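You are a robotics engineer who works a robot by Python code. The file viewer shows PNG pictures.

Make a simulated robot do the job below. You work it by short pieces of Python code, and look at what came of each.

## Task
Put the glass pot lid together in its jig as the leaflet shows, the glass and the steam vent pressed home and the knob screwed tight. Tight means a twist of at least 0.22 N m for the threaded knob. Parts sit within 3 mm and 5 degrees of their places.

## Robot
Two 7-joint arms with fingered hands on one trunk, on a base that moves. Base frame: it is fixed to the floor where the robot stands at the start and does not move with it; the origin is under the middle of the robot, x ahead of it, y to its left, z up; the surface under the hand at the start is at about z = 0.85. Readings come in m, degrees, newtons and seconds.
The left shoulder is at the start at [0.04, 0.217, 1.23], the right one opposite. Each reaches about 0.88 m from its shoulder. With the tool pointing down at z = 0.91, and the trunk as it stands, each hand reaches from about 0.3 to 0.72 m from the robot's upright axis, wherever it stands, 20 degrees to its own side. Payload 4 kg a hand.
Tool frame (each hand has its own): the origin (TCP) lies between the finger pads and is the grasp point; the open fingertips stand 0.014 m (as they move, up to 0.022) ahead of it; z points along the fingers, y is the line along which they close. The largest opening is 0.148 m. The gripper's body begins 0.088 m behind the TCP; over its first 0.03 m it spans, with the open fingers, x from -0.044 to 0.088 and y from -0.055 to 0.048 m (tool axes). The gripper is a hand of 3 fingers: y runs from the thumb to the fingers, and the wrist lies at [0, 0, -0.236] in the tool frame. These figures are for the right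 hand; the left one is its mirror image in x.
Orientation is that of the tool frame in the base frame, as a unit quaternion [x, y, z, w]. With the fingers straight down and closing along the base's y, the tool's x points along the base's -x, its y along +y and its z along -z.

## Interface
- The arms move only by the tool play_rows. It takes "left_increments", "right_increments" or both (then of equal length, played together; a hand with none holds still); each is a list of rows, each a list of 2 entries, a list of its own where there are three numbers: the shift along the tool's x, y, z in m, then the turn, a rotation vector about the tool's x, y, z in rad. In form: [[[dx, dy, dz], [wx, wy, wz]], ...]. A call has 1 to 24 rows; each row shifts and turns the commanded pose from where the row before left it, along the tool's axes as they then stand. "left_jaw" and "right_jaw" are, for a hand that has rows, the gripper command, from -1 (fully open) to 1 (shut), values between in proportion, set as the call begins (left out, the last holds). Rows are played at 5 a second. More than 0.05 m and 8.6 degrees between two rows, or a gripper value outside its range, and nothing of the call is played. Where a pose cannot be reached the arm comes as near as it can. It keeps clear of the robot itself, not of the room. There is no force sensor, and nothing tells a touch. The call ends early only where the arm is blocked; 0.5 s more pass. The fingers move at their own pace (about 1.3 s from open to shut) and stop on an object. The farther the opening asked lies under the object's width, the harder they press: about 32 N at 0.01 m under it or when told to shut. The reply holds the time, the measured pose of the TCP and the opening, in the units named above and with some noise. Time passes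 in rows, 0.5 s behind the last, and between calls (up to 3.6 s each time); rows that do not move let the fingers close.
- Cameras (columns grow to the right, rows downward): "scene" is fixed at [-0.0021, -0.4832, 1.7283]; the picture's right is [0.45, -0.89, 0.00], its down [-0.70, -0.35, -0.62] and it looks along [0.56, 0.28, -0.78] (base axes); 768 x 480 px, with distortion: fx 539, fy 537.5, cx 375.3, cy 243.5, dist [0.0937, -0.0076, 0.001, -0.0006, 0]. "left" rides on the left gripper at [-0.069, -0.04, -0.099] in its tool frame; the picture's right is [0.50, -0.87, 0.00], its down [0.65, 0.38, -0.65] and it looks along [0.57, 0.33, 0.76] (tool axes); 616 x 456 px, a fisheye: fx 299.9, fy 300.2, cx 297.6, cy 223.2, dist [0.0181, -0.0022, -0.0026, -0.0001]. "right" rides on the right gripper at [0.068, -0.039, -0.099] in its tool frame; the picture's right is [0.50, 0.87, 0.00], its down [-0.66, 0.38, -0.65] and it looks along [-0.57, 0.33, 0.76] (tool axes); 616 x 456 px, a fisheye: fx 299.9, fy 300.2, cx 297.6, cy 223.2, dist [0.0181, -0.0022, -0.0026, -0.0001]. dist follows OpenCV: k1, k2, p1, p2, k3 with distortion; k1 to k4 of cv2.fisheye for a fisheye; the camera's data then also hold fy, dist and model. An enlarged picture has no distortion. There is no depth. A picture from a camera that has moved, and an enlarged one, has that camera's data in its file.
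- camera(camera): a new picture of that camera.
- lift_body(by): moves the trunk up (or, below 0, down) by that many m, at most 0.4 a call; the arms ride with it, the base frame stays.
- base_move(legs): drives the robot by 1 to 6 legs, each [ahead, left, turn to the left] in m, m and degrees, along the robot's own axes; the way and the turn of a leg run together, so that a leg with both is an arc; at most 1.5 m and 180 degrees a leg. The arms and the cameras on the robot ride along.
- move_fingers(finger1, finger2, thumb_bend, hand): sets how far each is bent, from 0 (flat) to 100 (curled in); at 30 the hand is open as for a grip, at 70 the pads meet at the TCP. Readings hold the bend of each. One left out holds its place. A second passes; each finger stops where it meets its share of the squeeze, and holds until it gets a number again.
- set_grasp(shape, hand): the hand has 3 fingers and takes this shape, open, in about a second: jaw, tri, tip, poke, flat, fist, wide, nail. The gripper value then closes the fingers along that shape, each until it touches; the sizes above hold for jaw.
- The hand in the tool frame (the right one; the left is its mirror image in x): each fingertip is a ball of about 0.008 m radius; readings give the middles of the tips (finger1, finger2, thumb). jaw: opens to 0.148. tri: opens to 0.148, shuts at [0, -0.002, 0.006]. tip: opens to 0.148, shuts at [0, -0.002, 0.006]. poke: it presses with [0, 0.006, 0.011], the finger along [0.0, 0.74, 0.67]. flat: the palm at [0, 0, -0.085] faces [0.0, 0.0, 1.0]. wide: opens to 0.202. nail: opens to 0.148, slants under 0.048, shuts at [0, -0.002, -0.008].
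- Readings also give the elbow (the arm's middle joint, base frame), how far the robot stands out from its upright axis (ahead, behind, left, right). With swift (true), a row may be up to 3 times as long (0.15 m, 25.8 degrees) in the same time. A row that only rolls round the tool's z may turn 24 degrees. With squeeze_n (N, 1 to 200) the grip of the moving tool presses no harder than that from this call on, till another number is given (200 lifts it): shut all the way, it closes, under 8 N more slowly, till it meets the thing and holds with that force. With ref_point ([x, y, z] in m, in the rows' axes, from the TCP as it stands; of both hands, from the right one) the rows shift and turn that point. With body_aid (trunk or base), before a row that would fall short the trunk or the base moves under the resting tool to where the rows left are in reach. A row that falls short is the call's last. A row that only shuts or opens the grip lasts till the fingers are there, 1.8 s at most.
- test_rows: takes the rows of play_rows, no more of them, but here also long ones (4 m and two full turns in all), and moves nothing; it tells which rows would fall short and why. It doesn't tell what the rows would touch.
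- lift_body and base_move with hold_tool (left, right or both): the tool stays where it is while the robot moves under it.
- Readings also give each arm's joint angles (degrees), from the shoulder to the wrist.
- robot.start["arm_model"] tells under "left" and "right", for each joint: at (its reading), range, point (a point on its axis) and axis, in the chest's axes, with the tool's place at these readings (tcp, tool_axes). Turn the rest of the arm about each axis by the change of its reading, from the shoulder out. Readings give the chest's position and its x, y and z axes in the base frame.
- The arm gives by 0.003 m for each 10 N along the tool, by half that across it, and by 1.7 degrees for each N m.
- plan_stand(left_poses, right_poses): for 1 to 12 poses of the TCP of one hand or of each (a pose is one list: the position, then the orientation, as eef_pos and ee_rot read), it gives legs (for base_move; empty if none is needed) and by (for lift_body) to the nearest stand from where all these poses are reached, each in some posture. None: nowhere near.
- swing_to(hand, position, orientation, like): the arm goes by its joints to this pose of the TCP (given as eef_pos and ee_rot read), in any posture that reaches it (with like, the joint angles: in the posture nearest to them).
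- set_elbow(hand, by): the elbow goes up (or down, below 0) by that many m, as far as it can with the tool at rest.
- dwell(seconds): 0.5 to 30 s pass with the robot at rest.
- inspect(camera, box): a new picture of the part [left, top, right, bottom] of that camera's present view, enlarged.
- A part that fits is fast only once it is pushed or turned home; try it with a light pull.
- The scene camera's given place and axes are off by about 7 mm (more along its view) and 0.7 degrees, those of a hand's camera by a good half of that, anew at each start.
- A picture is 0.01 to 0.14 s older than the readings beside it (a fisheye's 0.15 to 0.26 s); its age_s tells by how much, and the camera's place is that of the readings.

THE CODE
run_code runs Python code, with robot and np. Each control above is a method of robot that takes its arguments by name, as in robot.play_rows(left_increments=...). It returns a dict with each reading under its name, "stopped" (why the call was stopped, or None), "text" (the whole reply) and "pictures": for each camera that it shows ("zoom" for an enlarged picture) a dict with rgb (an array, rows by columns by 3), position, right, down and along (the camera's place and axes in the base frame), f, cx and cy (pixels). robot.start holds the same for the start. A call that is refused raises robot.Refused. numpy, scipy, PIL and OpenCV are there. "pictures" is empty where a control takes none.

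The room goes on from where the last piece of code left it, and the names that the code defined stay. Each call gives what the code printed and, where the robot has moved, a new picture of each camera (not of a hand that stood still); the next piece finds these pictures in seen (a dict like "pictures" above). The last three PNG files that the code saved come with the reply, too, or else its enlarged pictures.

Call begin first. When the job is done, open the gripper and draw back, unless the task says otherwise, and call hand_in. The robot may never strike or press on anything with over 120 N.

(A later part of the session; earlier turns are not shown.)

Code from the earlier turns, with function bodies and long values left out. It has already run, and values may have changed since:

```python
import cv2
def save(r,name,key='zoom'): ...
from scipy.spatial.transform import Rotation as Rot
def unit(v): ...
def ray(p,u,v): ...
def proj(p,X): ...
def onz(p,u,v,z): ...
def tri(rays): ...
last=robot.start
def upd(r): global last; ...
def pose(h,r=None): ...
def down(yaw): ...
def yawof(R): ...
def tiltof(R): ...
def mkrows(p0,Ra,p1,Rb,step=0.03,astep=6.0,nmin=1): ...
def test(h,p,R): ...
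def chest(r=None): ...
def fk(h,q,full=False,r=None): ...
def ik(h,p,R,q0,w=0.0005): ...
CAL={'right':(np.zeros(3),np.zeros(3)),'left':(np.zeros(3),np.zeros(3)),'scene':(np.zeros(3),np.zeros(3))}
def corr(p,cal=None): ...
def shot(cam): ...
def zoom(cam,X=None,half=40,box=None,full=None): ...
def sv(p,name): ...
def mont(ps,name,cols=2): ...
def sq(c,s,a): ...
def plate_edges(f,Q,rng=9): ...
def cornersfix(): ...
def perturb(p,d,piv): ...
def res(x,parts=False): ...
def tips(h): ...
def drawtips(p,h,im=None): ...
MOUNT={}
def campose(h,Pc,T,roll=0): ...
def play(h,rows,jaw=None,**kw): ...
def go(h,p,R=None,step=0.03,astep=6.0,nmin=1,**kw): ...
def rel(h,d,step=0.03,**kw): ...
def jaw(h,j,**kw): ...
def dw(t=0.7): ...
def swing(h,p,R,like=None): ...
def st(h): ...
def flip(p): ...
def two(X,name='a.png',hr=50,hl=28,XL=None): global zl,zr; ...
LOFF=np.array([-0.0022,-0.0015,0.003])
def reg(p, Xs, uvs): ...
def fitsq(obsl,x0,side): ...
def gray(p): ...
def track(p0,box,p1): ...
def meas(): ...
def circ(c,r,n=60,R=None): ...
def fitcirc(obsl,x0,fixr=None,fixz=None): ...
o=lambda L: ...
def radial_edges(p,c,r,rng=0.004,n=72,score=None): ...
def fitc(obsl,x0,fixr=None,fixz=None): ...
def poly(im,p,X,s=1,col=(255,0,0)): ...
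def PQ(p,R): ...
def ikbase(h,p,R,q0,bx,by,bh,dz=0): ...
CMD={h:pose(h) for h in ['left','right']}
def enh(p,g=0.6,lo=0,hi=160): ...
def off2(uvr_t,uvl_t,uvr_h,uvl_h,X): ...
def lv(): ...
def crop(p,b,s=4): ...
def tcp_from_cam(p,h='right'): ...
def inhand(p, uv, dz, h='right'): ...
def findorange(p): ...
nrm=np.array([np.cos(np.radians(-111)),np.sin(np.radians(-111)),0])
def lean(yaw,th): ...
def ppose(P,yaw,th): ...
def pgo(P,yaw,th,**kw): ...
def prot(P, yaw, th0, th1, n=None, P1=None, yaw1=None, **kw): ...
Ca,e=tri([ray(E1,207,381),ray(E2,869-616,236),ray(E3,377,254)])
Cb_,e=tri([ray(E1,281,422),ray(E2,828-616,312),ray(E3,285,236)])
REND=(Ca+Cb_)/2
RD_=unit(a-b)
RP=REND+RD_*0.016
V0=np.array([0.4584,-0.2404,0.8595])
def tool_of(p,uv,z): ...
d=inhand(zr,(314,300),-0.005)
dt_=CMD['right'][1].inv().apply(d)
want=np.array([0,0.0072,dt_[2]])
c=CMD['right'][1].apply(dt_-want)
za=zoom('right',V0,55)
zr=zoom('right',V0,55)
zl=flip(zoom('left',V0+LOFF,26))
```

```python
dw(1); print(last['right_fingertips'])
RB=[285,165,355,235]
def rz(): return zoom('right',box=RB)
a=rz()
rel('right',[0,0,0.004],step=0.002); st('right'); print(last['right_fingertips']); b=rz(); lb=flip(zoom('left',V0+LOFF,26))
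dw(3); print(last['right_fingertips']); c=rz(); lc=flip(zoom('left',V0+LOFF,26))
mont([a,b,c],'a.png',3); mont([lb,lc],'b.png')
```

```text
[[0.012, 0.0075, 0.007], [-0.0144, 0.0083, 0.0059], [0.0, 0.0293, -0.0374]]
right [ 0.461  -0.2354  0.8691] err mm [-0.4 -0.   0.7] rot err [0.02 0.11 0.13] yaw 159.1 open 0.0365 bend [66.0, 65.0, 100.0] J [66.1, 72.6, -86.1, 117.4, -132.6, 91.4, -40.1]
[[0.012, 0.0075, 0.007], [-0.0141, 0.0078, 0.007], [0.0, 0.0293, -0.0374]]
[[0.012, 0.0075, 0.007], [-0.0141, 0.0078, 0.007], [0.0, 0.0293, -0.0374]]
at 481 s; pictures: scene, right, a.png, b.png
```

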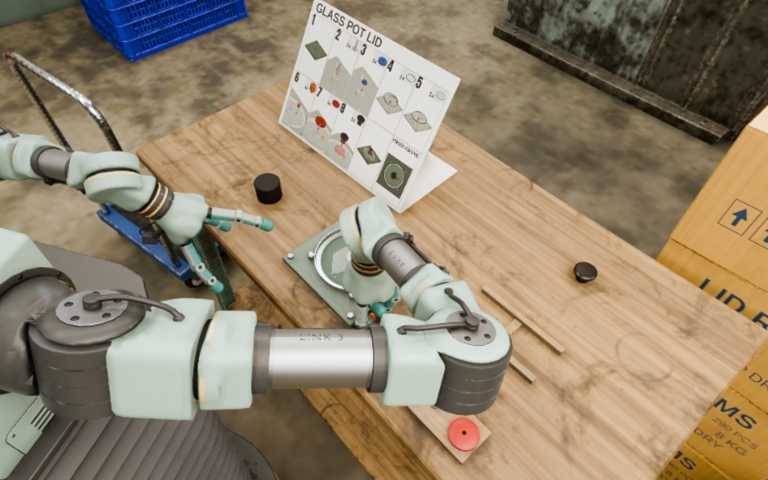

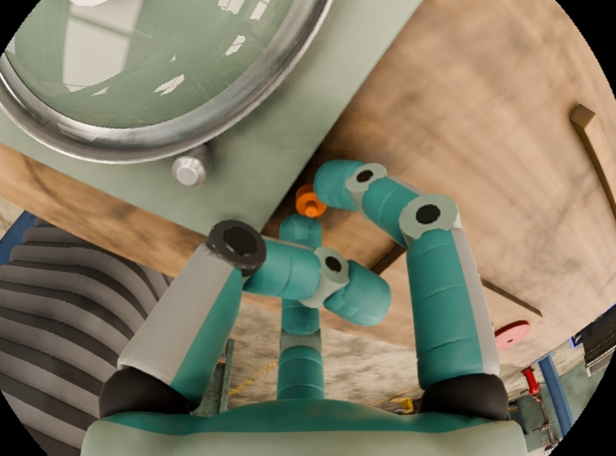

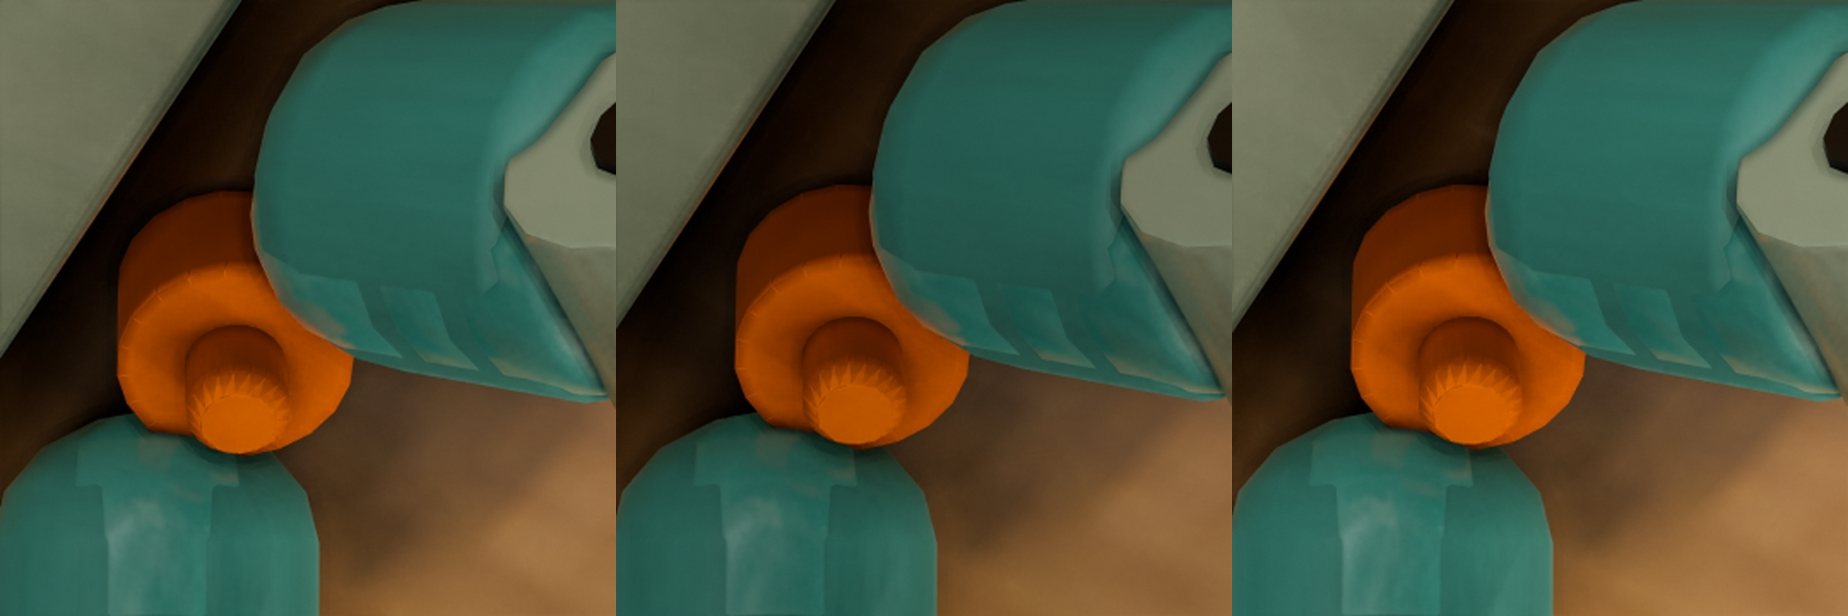

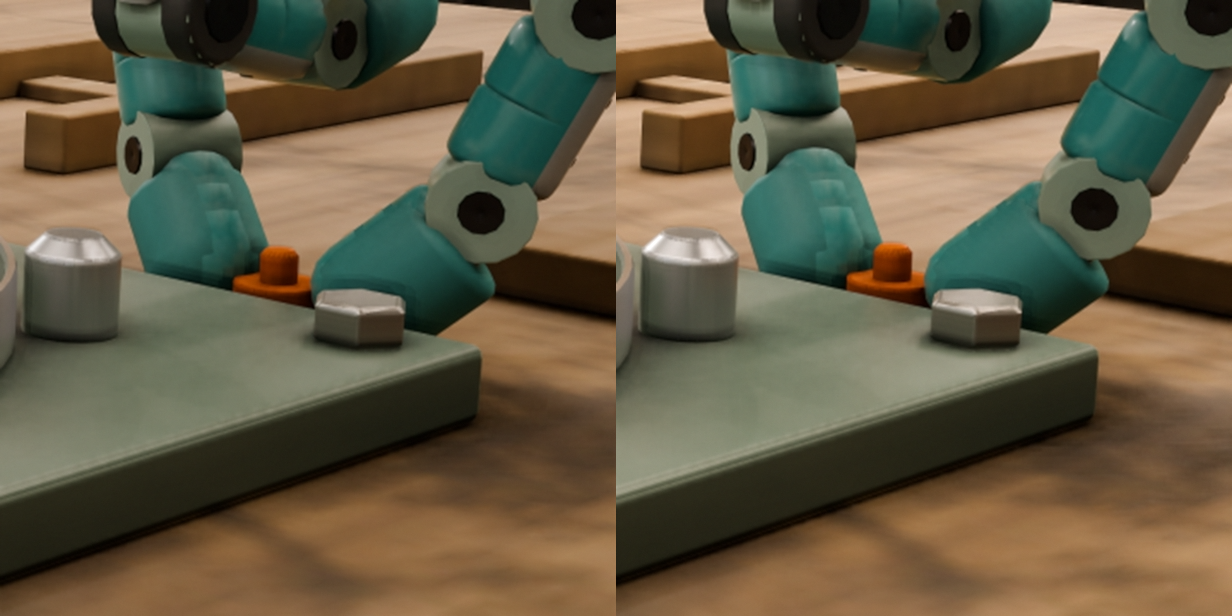

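```python
PIN=np.array([-0.001,0.0078,0.0058])
def pp(): p,R=CMD['right']; return p+R.apply(PIN)
print(pp()); h=pp()[2]
pgo([0.468,-0.262,h],159,0,step=0.008); pgo(np.r_[(REND-RD_*0.025)[:2],h],159,0,step=0.012); print(last['right_fingertips']); a=rz()
if last['right_fingertips'][0][0]-last['right_fingertips'][1][0]>0.023:
    rel('right',[0,0,0.013],step=0.005); pgo(np.r_[RP[:2],h+0.013],159,0,step=0.008); dw(0.5); st('right'); print(last['right_fingertips'])
b=zoom('right',RP,55); zl=flip(zoom('left',RP+LOFF,26)); mont([a,b,zl],'a.png',3); print(RP,proj(b,RP))
```

```text
[ 0.4577 -0.2423  0.8626]
[[0.012, 0.0075, 0.007], [-0.0141, 0.0078, 0.007], [0.0, 0.0293, -0.0374]]
right [ 0.5395 -0.3769  0.8819] err mm [0.4 0.4 0.5] rot err [-0.09  0.13  0.02] yaw 159.0 open 0.0368 bend [66.0, 65.0, 100.0] J [71.7, 75.0, -87.3, 86.7, -120.2, 88.8, -73.3]
[[0.012, 0.0075, 0.007], [-0.0141, 0.0078, 0.007], [0.0, 0.0293, -0.0374]]
[ 0.5354 -0.3842  0.8628] [302.8489 317.2415]
at 488 s; pictures: scene, right, a.png
```

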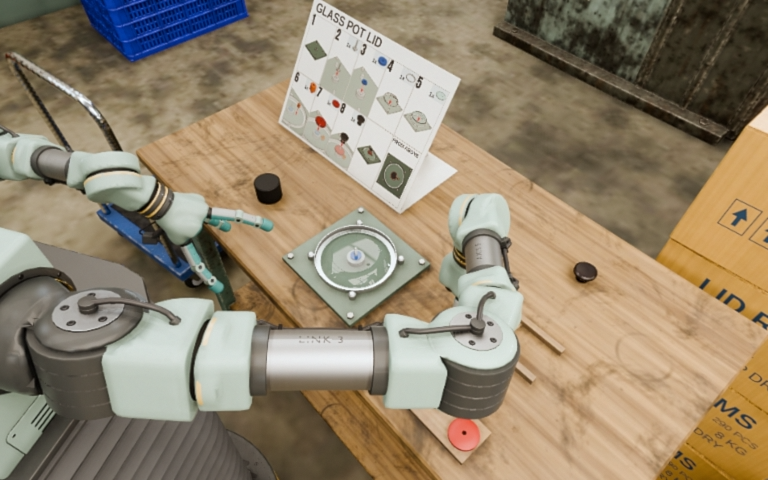

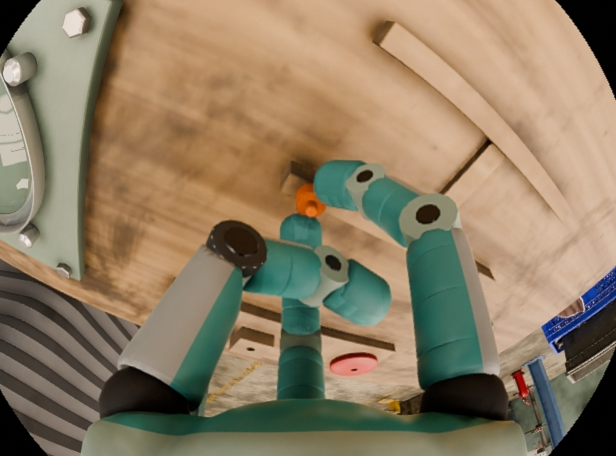

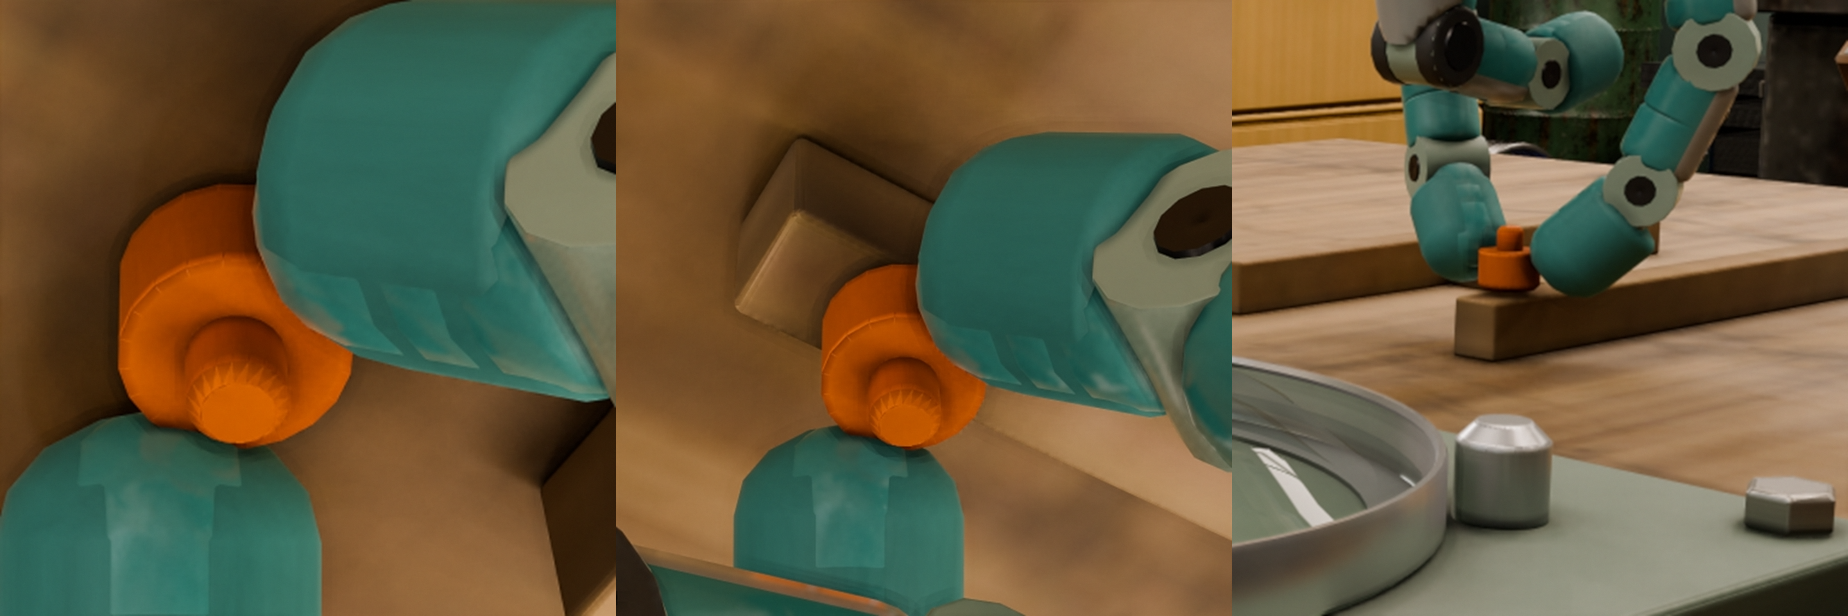

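```python
r_=reg(b,[Ca,Cb_],[(795-616,212),(735-616,303)]); l_=reg(zl,[Ca,Cb_],[(1456-1232,298),(1493-1232,305)])
X,e=tri([ray(r_,904-616,423),ray(l_,1511-1232,229)]); LAT=np.array([RD_[1]*-1,RD_[0],0]); print(X,e,'along',(X-REND)@RD_,'lat',(X-REND)@LAT,'bottom gap',X[2]-0.0147-REND[2],LAT,pp())
dl=(X-REND)@LAT; gap=X[2]-0.0147-REND[2]
rel('right',-dl*LAT+[0,0,-gap-0.0005],step=0.001); dw(0.5); st('right')
b=zoom('right',RP,55); zl=flip(zoom('left',RP+LOFF,26)); mont([b,zl],'a.png')
```

```text
[ 0.5371 -0.3821  0.8787] [0.0002, 0.0002] along 0.013451995585781504 lat 0.0008448520055722794 bottom gap 0.0011267314423969443 [ 0.9338 -0.3577  0.    ] [ 0.5354 -0.3842  0.8756]
right [ 0.5381 -0.3762  0.8811] err mm [-0.2  0.7  1.3] rot err [-0.09  0.13  0.02] yaw 159.0 open 0.0367 bend [66.0, 65.0, 100.0] J [71.4, 75.0, -87.3, 86.8, -120.2, 88.5, -73.0]
at 489 s; pictures: scene, a.png
```

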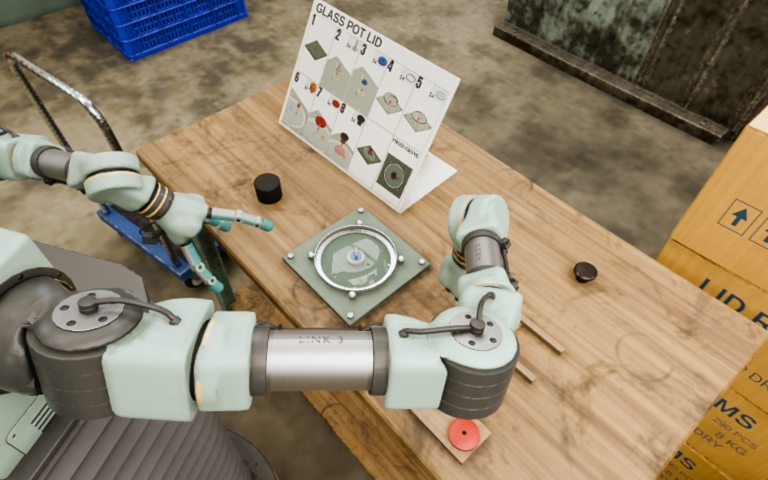

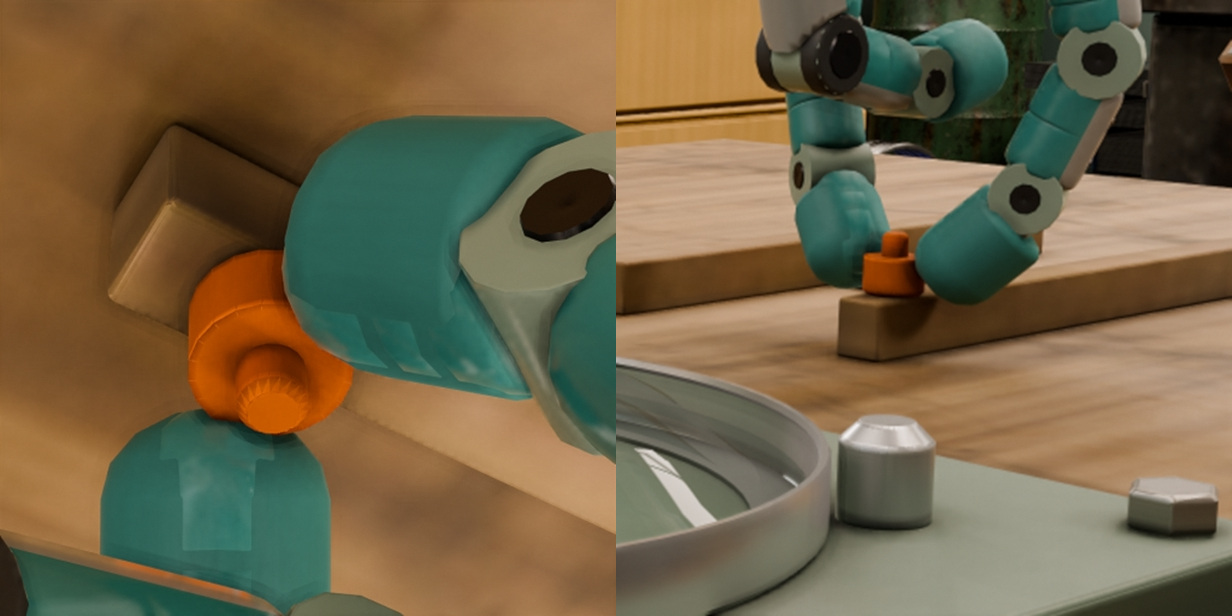

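```python
print(tcp_from_cam(b))
upd(robot.move_fingers(hand='right',finger1=61,finger2=61)); dw(0.5)
b=zoom('right',RP,55); zl=flip(zoom('left',RP+LOFF,26)); mont([b,zl],'a.png'); b_0,zl_0=b,zl
rel('right',[0,0,0.025],step=0.006); P1=pp()
p,R=ppose(P1,159,-55); print(test('right',p,R))
prot(P1,159,0,-55); dw(); st('right'); print(last['right_fingertips'])
b=zoom('right',RP,55); zl=flip(zoom('left',RP+LOFF+[0,0,0.01],36)); mont([b,zl],'b.png')
```

```text
[ 0.5398 -0.3756  0.8794]
every row is in reach
right fingertips at the last pose, as now bent (base frame): [[0.554, -0.395, 0.894], [0.514, -0.379, 0.894], [0.517, -0.43, 0.907]]
right [ 0.5367 -0.384   0.9091] err mm [1.3 0.5 0.4] rot err [-0.02 -0.12  0.02] yaw 159.2 open 0.0369 bend [61.0, 61.0, 100.0] J [48.2, 79.5, -78.0, 56.5, -43.7, 84.2, -136.3]
[[0.0222, 0.0133, 0.0065], [-0.0202, 0.0122, 0.0066], [-0.0002, 0.0281, -0.0392]]
at 496 s; pictures: scene, right, a.png, b.png
```

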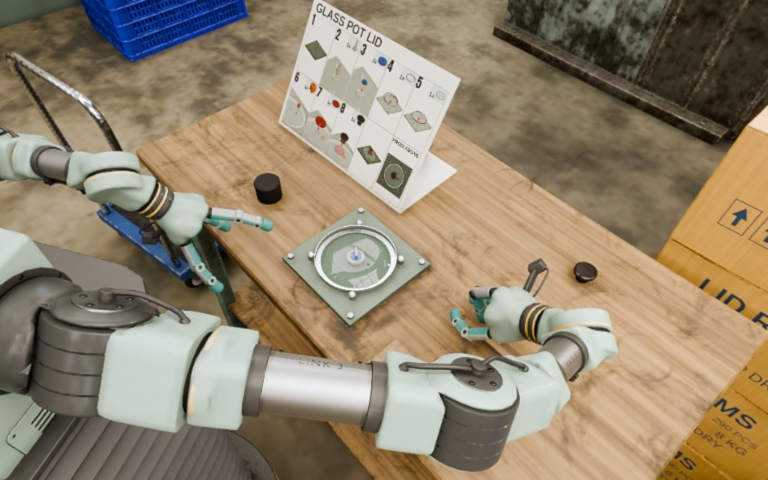

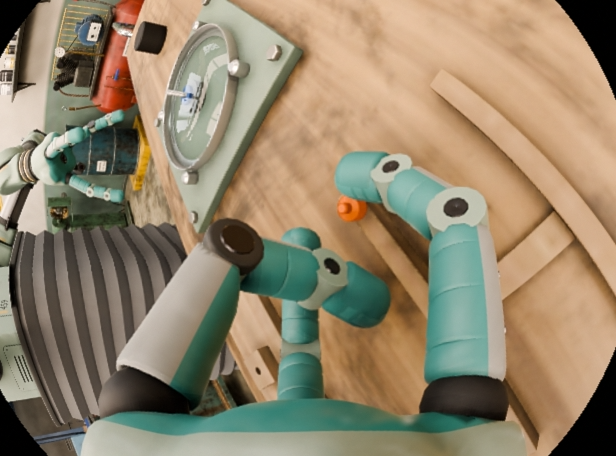

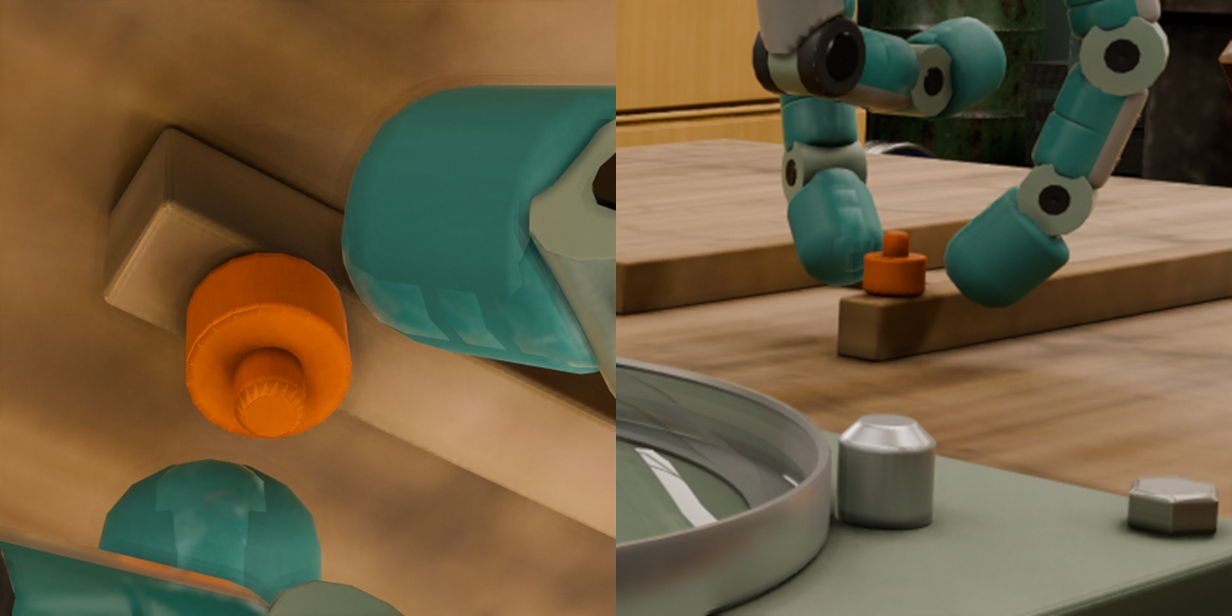

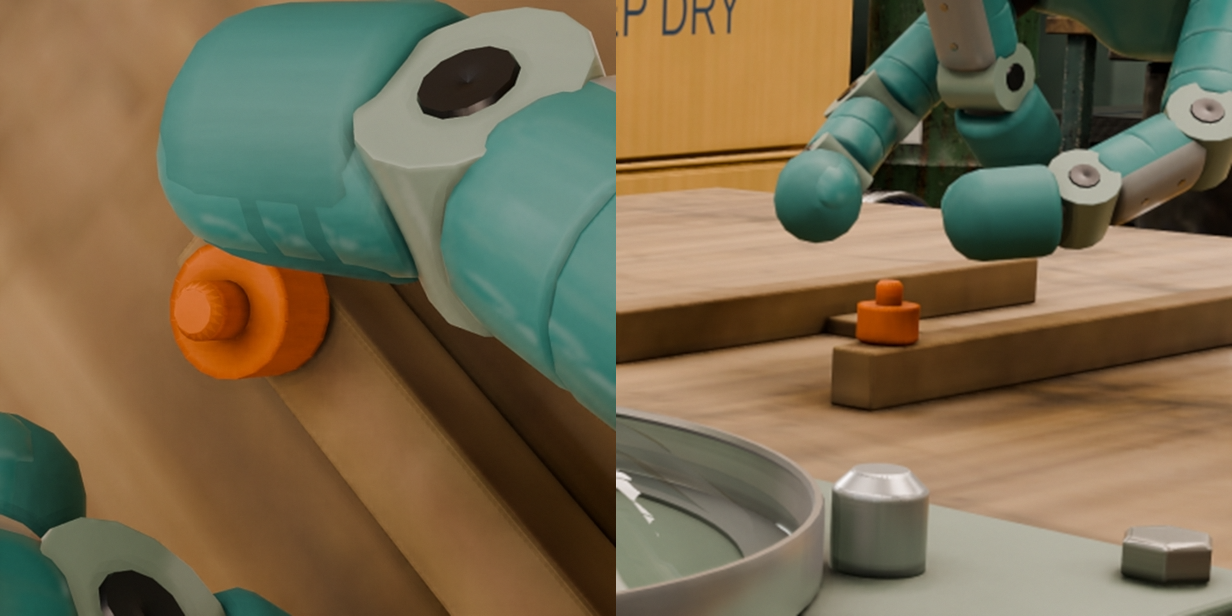

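```python
r_=reg(b_0,[Ca,Cb_],[(168,204),(104,299)]); l_=reg(zl_0,[Ca,Cb_],[(839-616,298),(876-616,305)])
X,e=tri([ray(r_,272,414),ray(l_,896-616,233)]); print(X,e,'along',(X-REND)@RD_,'lat',(X-REND)@LAT)
VST=X
# vent axis in the tool frame while it was pinched
R_=down(159); t_=a['position']-R_.apply(MOUNT['right'][0]+MOUNT['right'][1].apply(CAL['right'][0])); print('pinched axis',R_.inv().apply(onz(a,238,413,t_[2]-0.0015)-t_))
Xc=onz(b,192,311,VST[2]); t=tcp_from_cam(b); print(Xc,t,CMD['right'][0],pose('right')[0])
PIN=np.array([-0.0003,0.0078,0.0062])
VC=np.r_[VST[:2],REND[2]+0.005]
corr_=(Xc-VST)*[1,1,0]-(t-CMD['right'][0])*[1,1,0]; print(corr_)
pgo(VC+corr_*0.7+[0,0,0.008],159,-55,step=0.005); dw(0.5); st('right')
b=zoom('right',VC,55); zl=flip(zoom('left',VC+LOFF,26)); mont([b,zl],'b.png')
```

```text
[ 0.5366 -0.3818  0.8777] [0.0, 0.0] along 0.01330931021675597 lat 0.00029431297676561633
pinched axis [-0.0015  0.0061  0.0015]
[ 0.535  -0.3819  0.8777] [ 0.5378 -0.3838  0.9103] [ 0.5354 -0.3845  0.9087] [ 0.5367 -0.384   0.9091]
[-0.004  -0.0009  0.    ]
right [ 0.5352 -0.3821  0.886 ] err mm [1.3 0.9 0.2] rot err [ 0.01  0.03 -0.03] yaw 158.9 open 0.0375 bend [61.0, 61.0, 100.0] J [45.6, 77.2, -78.0, 53.8, -41.9, 83.9, -139.1]
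at 498 s; pictures: scene, right, b.png
```

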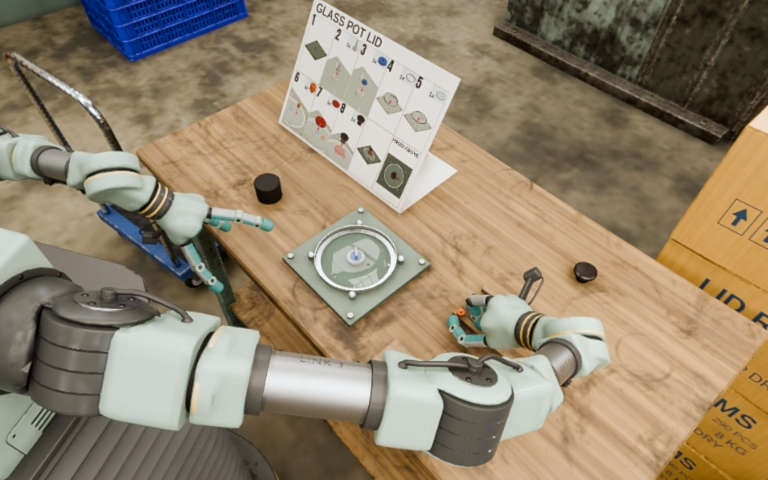

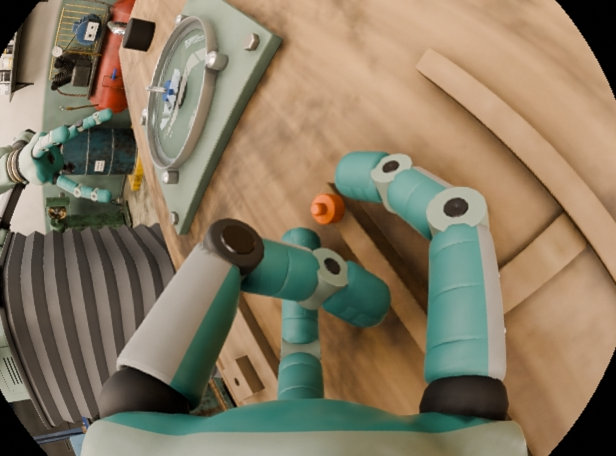

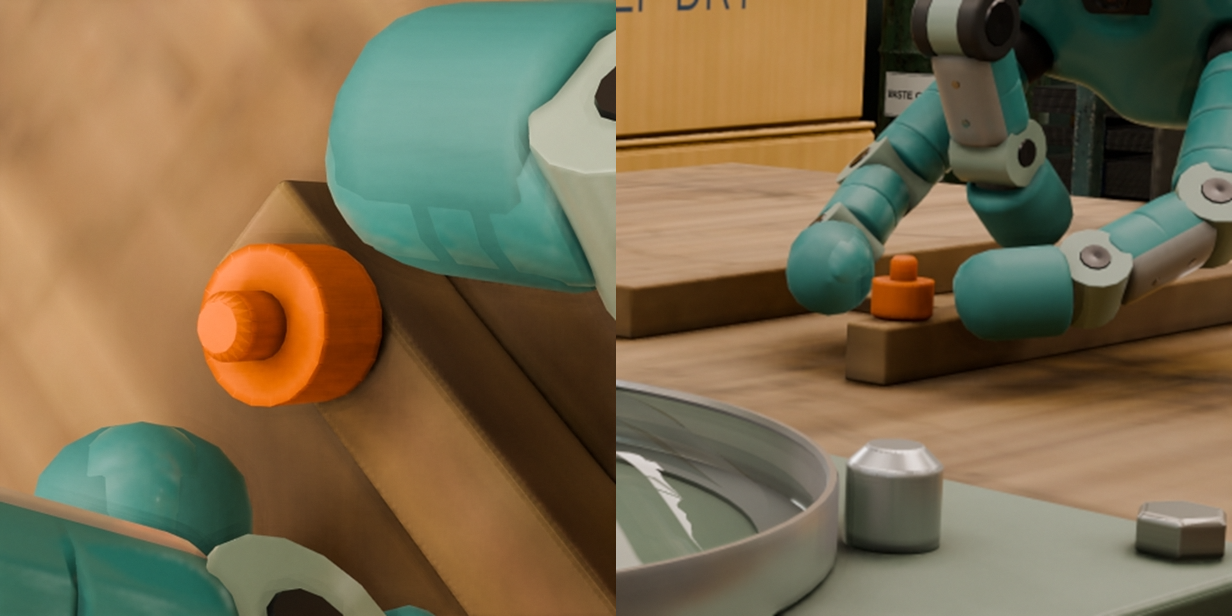

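```python
def vent_tool(p,uv,z):
    t=tcp_from_cam(p); tz=0.5*(t[2]+CMD['right'][0][2]); X=onz(p,*uv,z+(t[2]-tz)); return X-t
d=vent_tool(b,(217,326),VST[2]); R_=CMD['right'][1]; e_=d-[0,0,0.0099]-R_.apply(PIN); print('body centre - pinch',e_,e_@RD_,e_@LAT)
upd(robot.move_fingers(hand='right',finger1=62.5,finger2=62.5))
rel('right',[e_[0]*0.8,e_[1]*0.8,-0.0075],step=0.002); dw(0.5); st('right'); print(last['right_fingertips'])
b=zoom('right',VC,55); zl=flip(zoom('left',VC+LOFF,26)); mont([b,zl],'b.png')
```

```text
body centre - pinch [-0.0007 -0.0013 -0.0084] 0.0015198358929158881 -0.0001961476261799885
right [ 0.5336 -0.3832  0.879 ] err mm [0.3 0.9 0.7] rot err [ 0.01  0.03 -0.03] yaw 158.9 open 0.0362 bend [62.0, 62.0, 100.0] J [44.6, 76.5, -78.0, 52.6, -41.4, 84.2, -140.4]
[[0.0194, 0.0118, 0.0063], [-0.0201, 0.0108, 0.0063], [-0.0005, 0.0279, -0.0376]]
at 501 s; pictures: scene, right, b.png
```

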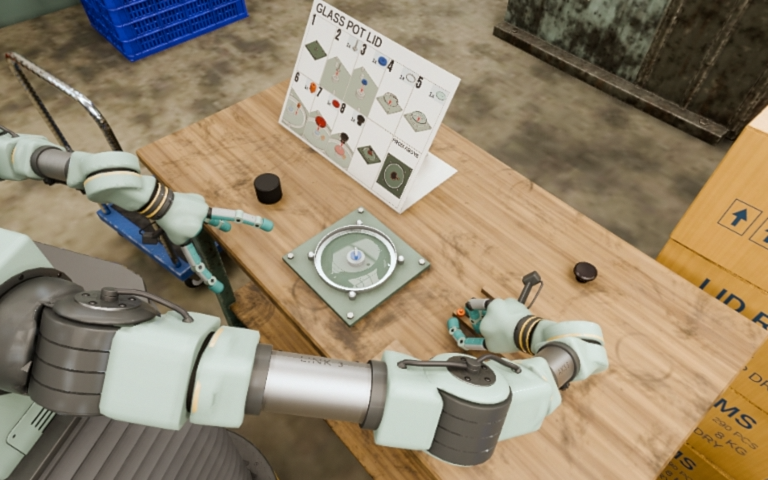

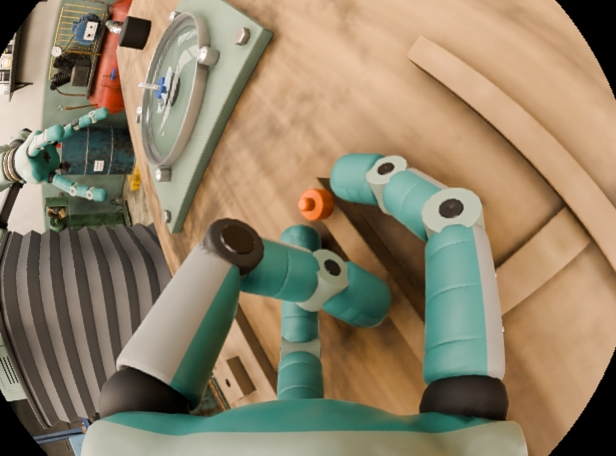

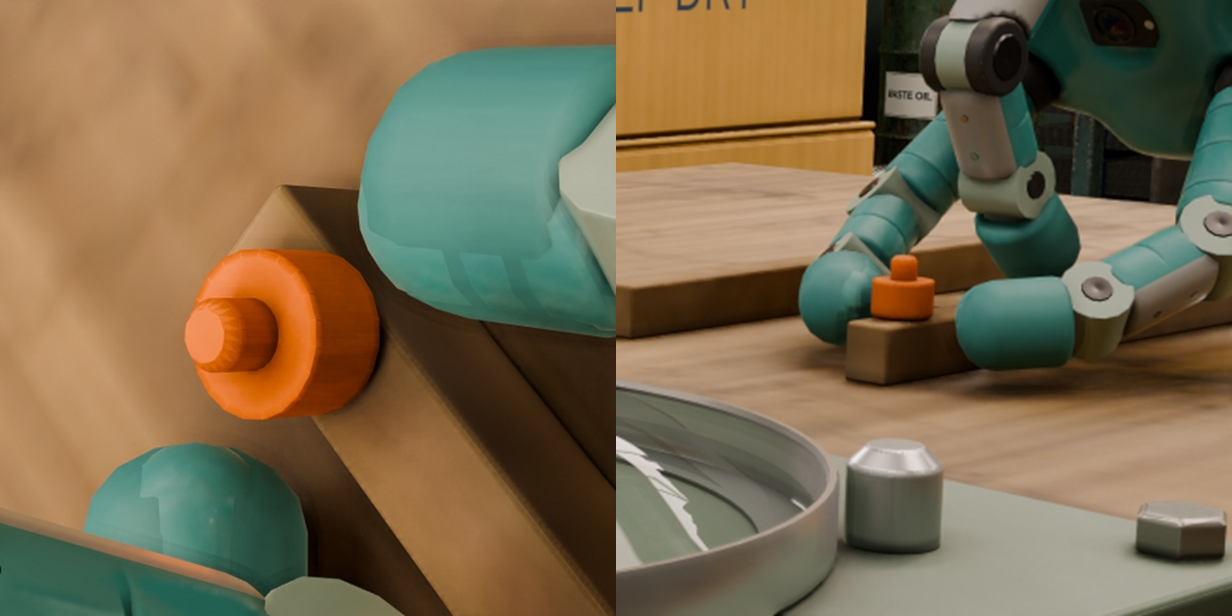

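```python
d=vent_tool(b,(204,335),VST[2]); R_=CMD['right'][1]; e_=d-[0,0,0.0099]-R_.apply(PIN); print('body centre - pinch',e_,e_@RD_,e_@LAT)
im=b['rgb'].copy(); t=tcp_from_cam(b)
for T in np.array(last['right_fingertips'])[:2]:
    X=t+R_.apply(T); cv2.circle(im,tuple(proj(b,X).round().astype(int)),int(b['f']*0.01/np.linalg.norm(X-b['position'])),(255,0,0),1)
cv2.circle(im,tuple(proj(b,t+R_.apply(PIN)).round().astype(int)),3,(0,0,255),-1); sv(im,'a.png')
```

```text
body centre - pinch [ 0.0008  0.0008 -0.0011] -0.0010294344122064837 0.00045622899313465804
at 501 s; pictures: a.png
```

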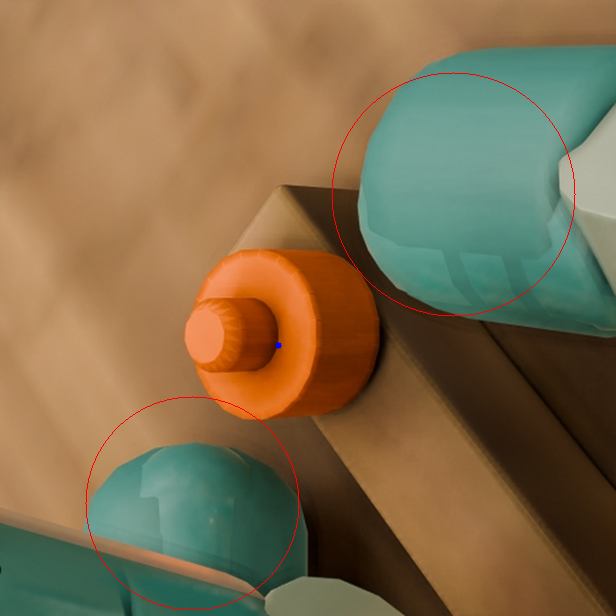

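```python
rel('right',[0.0008,0.0007,0.0]); upd(robot.move_fingers(hand='right',finger1=68,finger2=68)); dw(1.5); st('right'); print(last['right_fingertips'])
a=rz(); la=flip(zoom('left',VC+LOFF,26))
rel('right',[0,0,0.004],step=0.002); dw(1); print(last['right_fingertips'])
b=rz(); zl=flip(zoom('left',VC+LOFF,26)); mont([a,la],'a.png'); mont([b,zl],'b.png')
```

```text
right [ 0.5338 -0.3826  0.8795] err mm [-0.3  0.8  1.2] rot err [-0.02 -0.12  0.02] yaw 159.2 open 0.0368 bend [65.0, 66.0, 100.0] J [44.7, 76.5, -78.0, 52.7, -41.4, 84.1, -140.3]
[[0.0137, 0.0075, 0.0072], [-0.0122, 0.0064, 0.0076], [0.0001, 0.0281, -0.0382]]
[[0.0137, 0.0075, 0.0072], [-0.0126, 0.0081, 0.0075], [-0.0002, 0.0284, -0.038]]
at 506 s; pictures: scene, right, a.png, b.png
```

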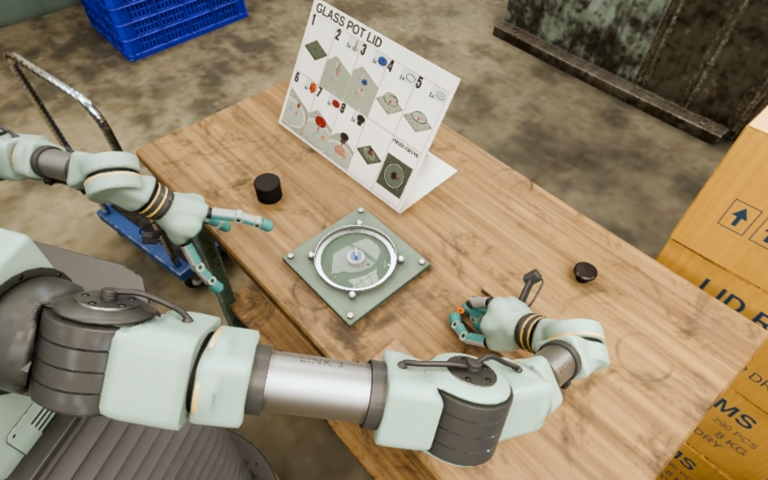

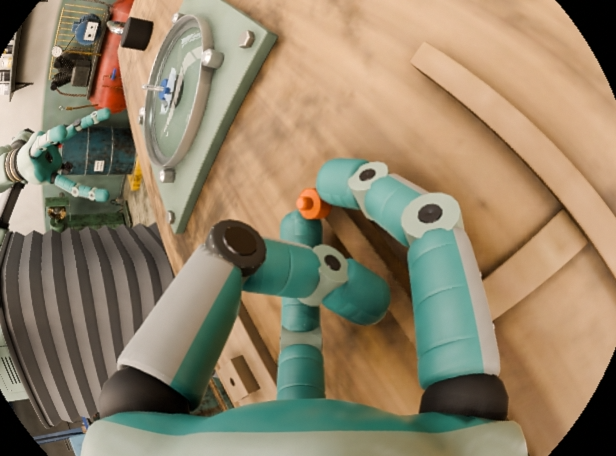

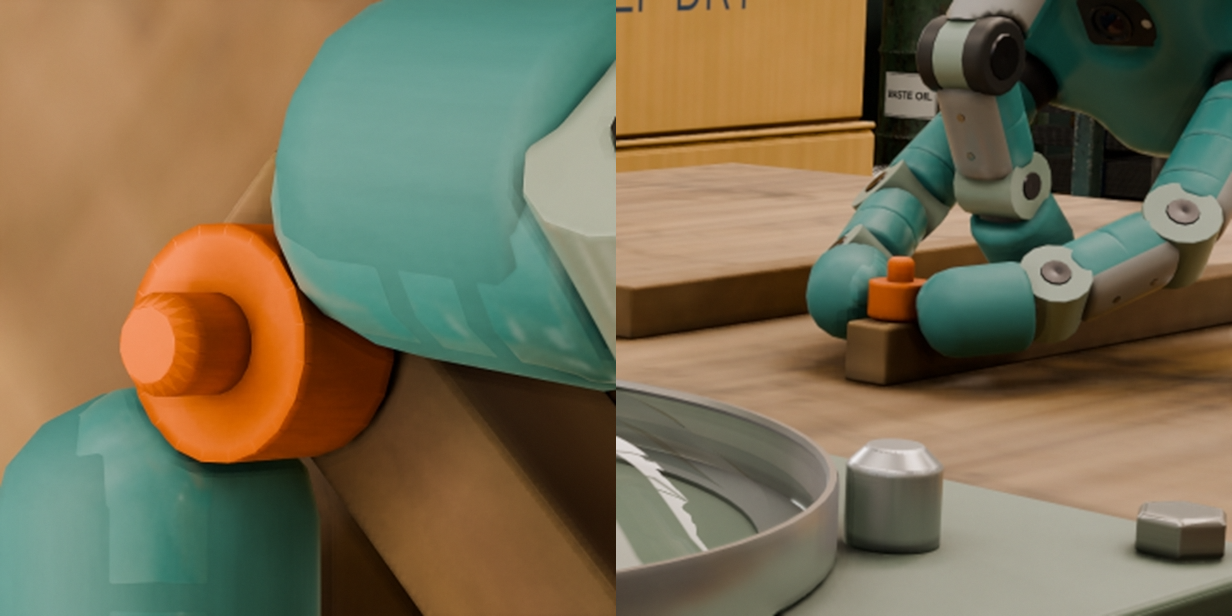

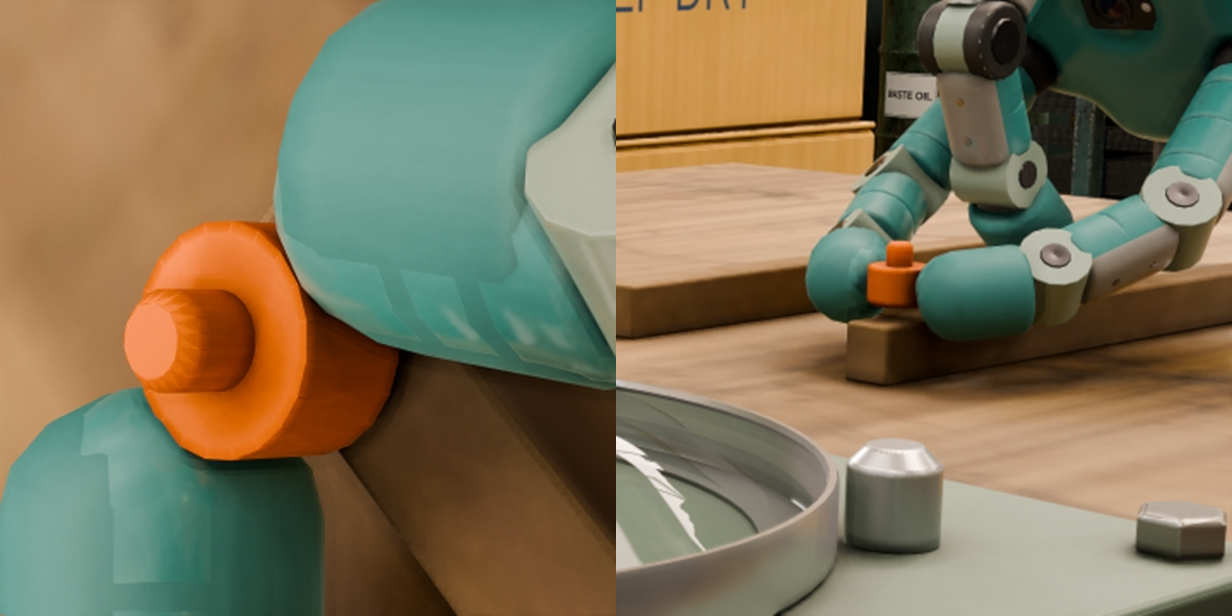

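```python
rel('right',[0,0,0.004],step=0.002); P1=pp(); print(P1)
p,R=ppose(P1,159,35); print(test('right',p,R))
prot(P1,159,-55,35,n=22); dw(0.5); st('right'); print(last['right_fingertips'])
a=rz(); b=zoom('right',P1-[0,0,0.005],55); zl=flip(zoom('left',VC+LOFF,26)); mont([a,b,zl],'a.png',3)
```

```text
[ 0.534  -0.3827  0.8763]
every row is in reach
right fingertips at the last pose, as now bent (base frame): [[0.546, -0.388, 0.877], [0.521, -0.379, 0.876], [0.536, -0.375, 0.925]]
right [ 0.5384 -0.3737  0.8775] err mm [ 0.5 -0.1  0.6] rot err [-0.06 -0.01 -0.15] yaw 158.8 open 0.0368 bend [65.0, 66.0, 100.0] J [83.9, 57.0, -110.5, 84.5, -147.2, 116.3, -66.4]
[[0.0137, 0.0075, 0.0072], [-0.0129, 0.0073, 0.0078], [-0.0002, 0.0284, -0.038]]
at 513 s; pictures: scene, right, a.png
```

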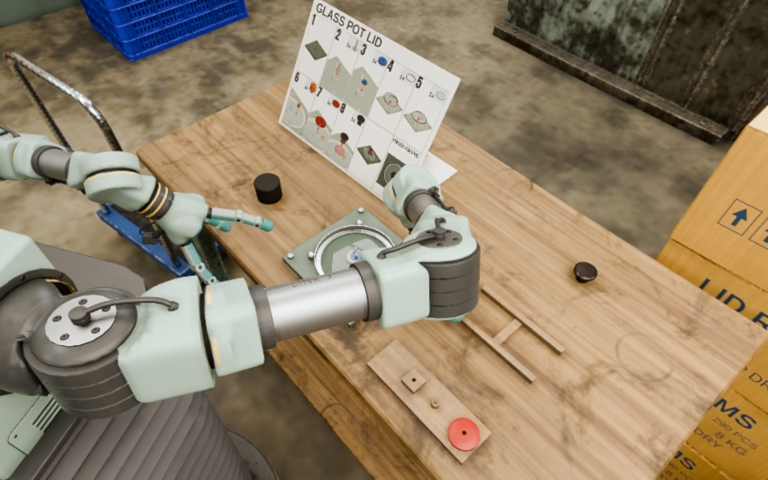

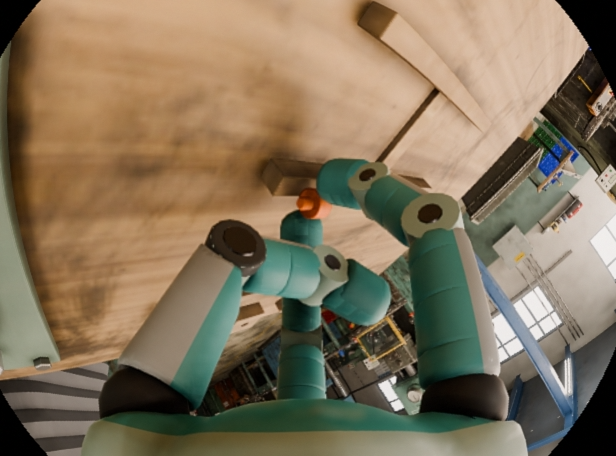

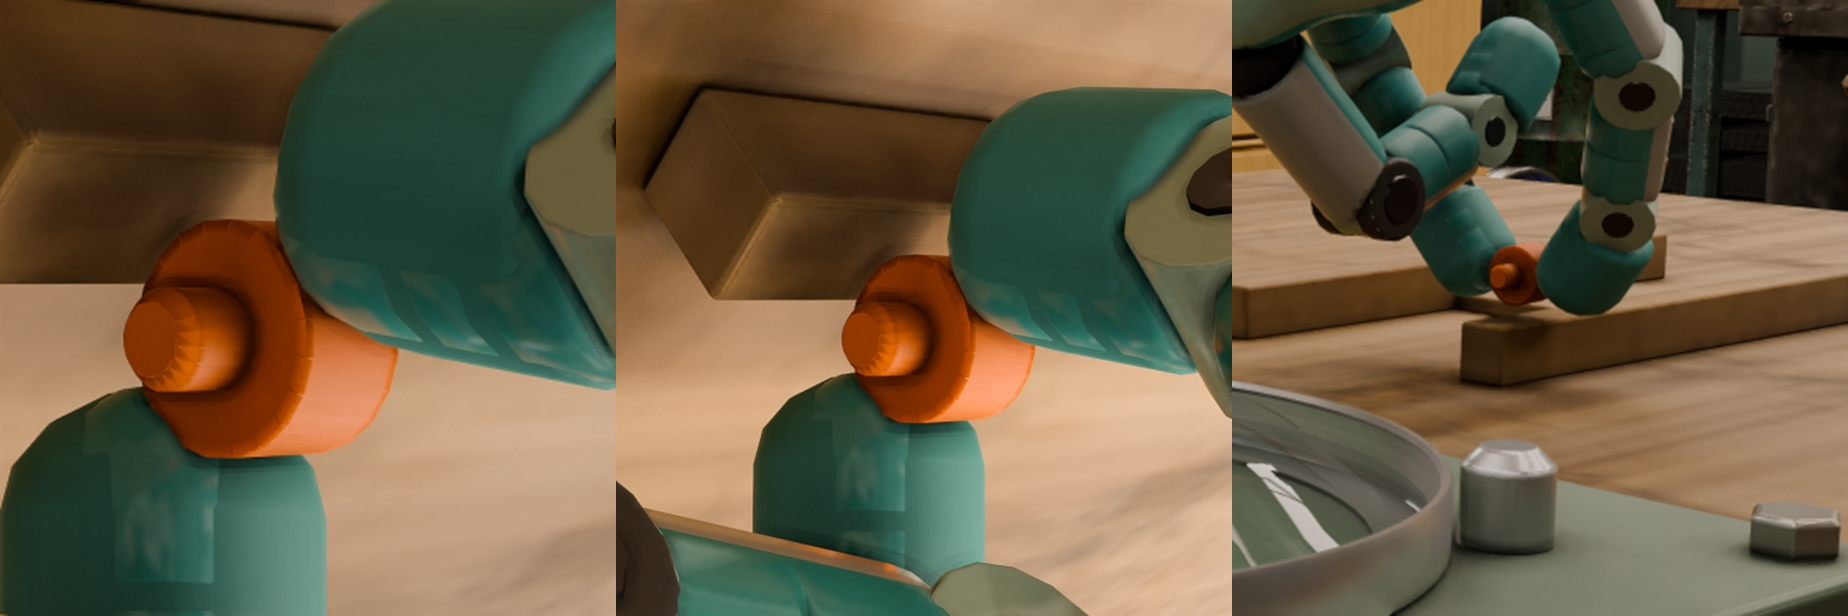

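```python
r_=reg(b,[Ca,Cb_],[(777-616,196),(716-616,298)]); l_=reg(zl,[Ca,Cb_],[(1462-1232,322),(1500-1232,329)])
X1,e1=tri([ray(r_,861-616,342),ray(l_,1498-1232,277)]); X2,e2=tri([ray(r_,916.5-616,339),ray(l_,1513-1232,275)])
for X,e in [(X1,e1),(X2,e2)]: print(X,e,'along',(X-REND)@RD_,'lat',(X-REND)@LAT,'h',X[2]-REND[2])
print(unit(X1-X2),pp())
def vent_model(C,ax):
    ax=unit(ax); R_=Rot.align_vectors([ax],[[0,0,1.]])[0]
    return [circ(C+ax*h,r,40,R_) for h,r in [(0.0057,0.0022),(0.005,0.003),(0,0.003),(0,0.007),(-0.008,0.007),(-0.009,0.006)]]
ims=[]
for p in [r_,l_]:
    im=p['rgb'].copy()
    for c in vent_model(X2,-RD_): poly(im,p,c,1,(0,0,255))
    ims.append(im)
mont([ims[0],cv2.resize(ims[1][200:354,200:354],None,fx=4,fy=4)],'a.png')
```

```text
[ 0.5392 -0.3746  0.8738] [0.0001, 0.0001] along 0.005708486361266784 lat 0.00012249253269259707 h 0.010940091927418405
[ 0.5374 -0.3806  0.8738] [0.0003, 0.0003] along 0.011906965373333467 lat 0.0006190380143897711 h 0.010991045221066198
[ 0.282   0.9594 -0.0082] [ 0.534  -0.3827  0.8763]
at 513 s; pictures: a.png
```

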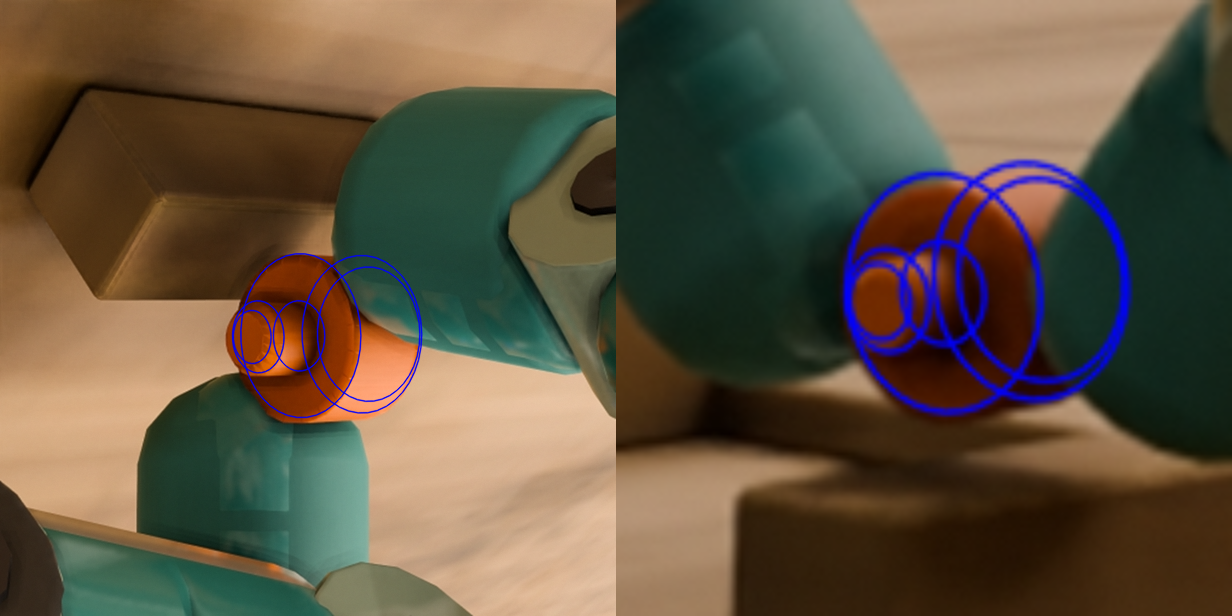

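```python
rel('right',-0.0005*LAT+[0,0,-0.004],step=0.001); dw(0.5); st('right')
a=zoom('right',P1-[0,0,0.005],55); la=flip(zoom('left',VC+LOFF,26)); mont([a,la],'a.png')
```

```text
right [ 0.5369 -0.3725  0.8744] err mm [-0.5  0.9  1.5] rot err [-0.06 -0.01 -0.15] yaw 158.8 open 0.0369 bend [65.0, 66.0, 100.0] J [83.2, 56.8, -110.3, 84.2, -147.1, 115.7, -65.9]
at 514 s; pictures: scene, right, a.png
```

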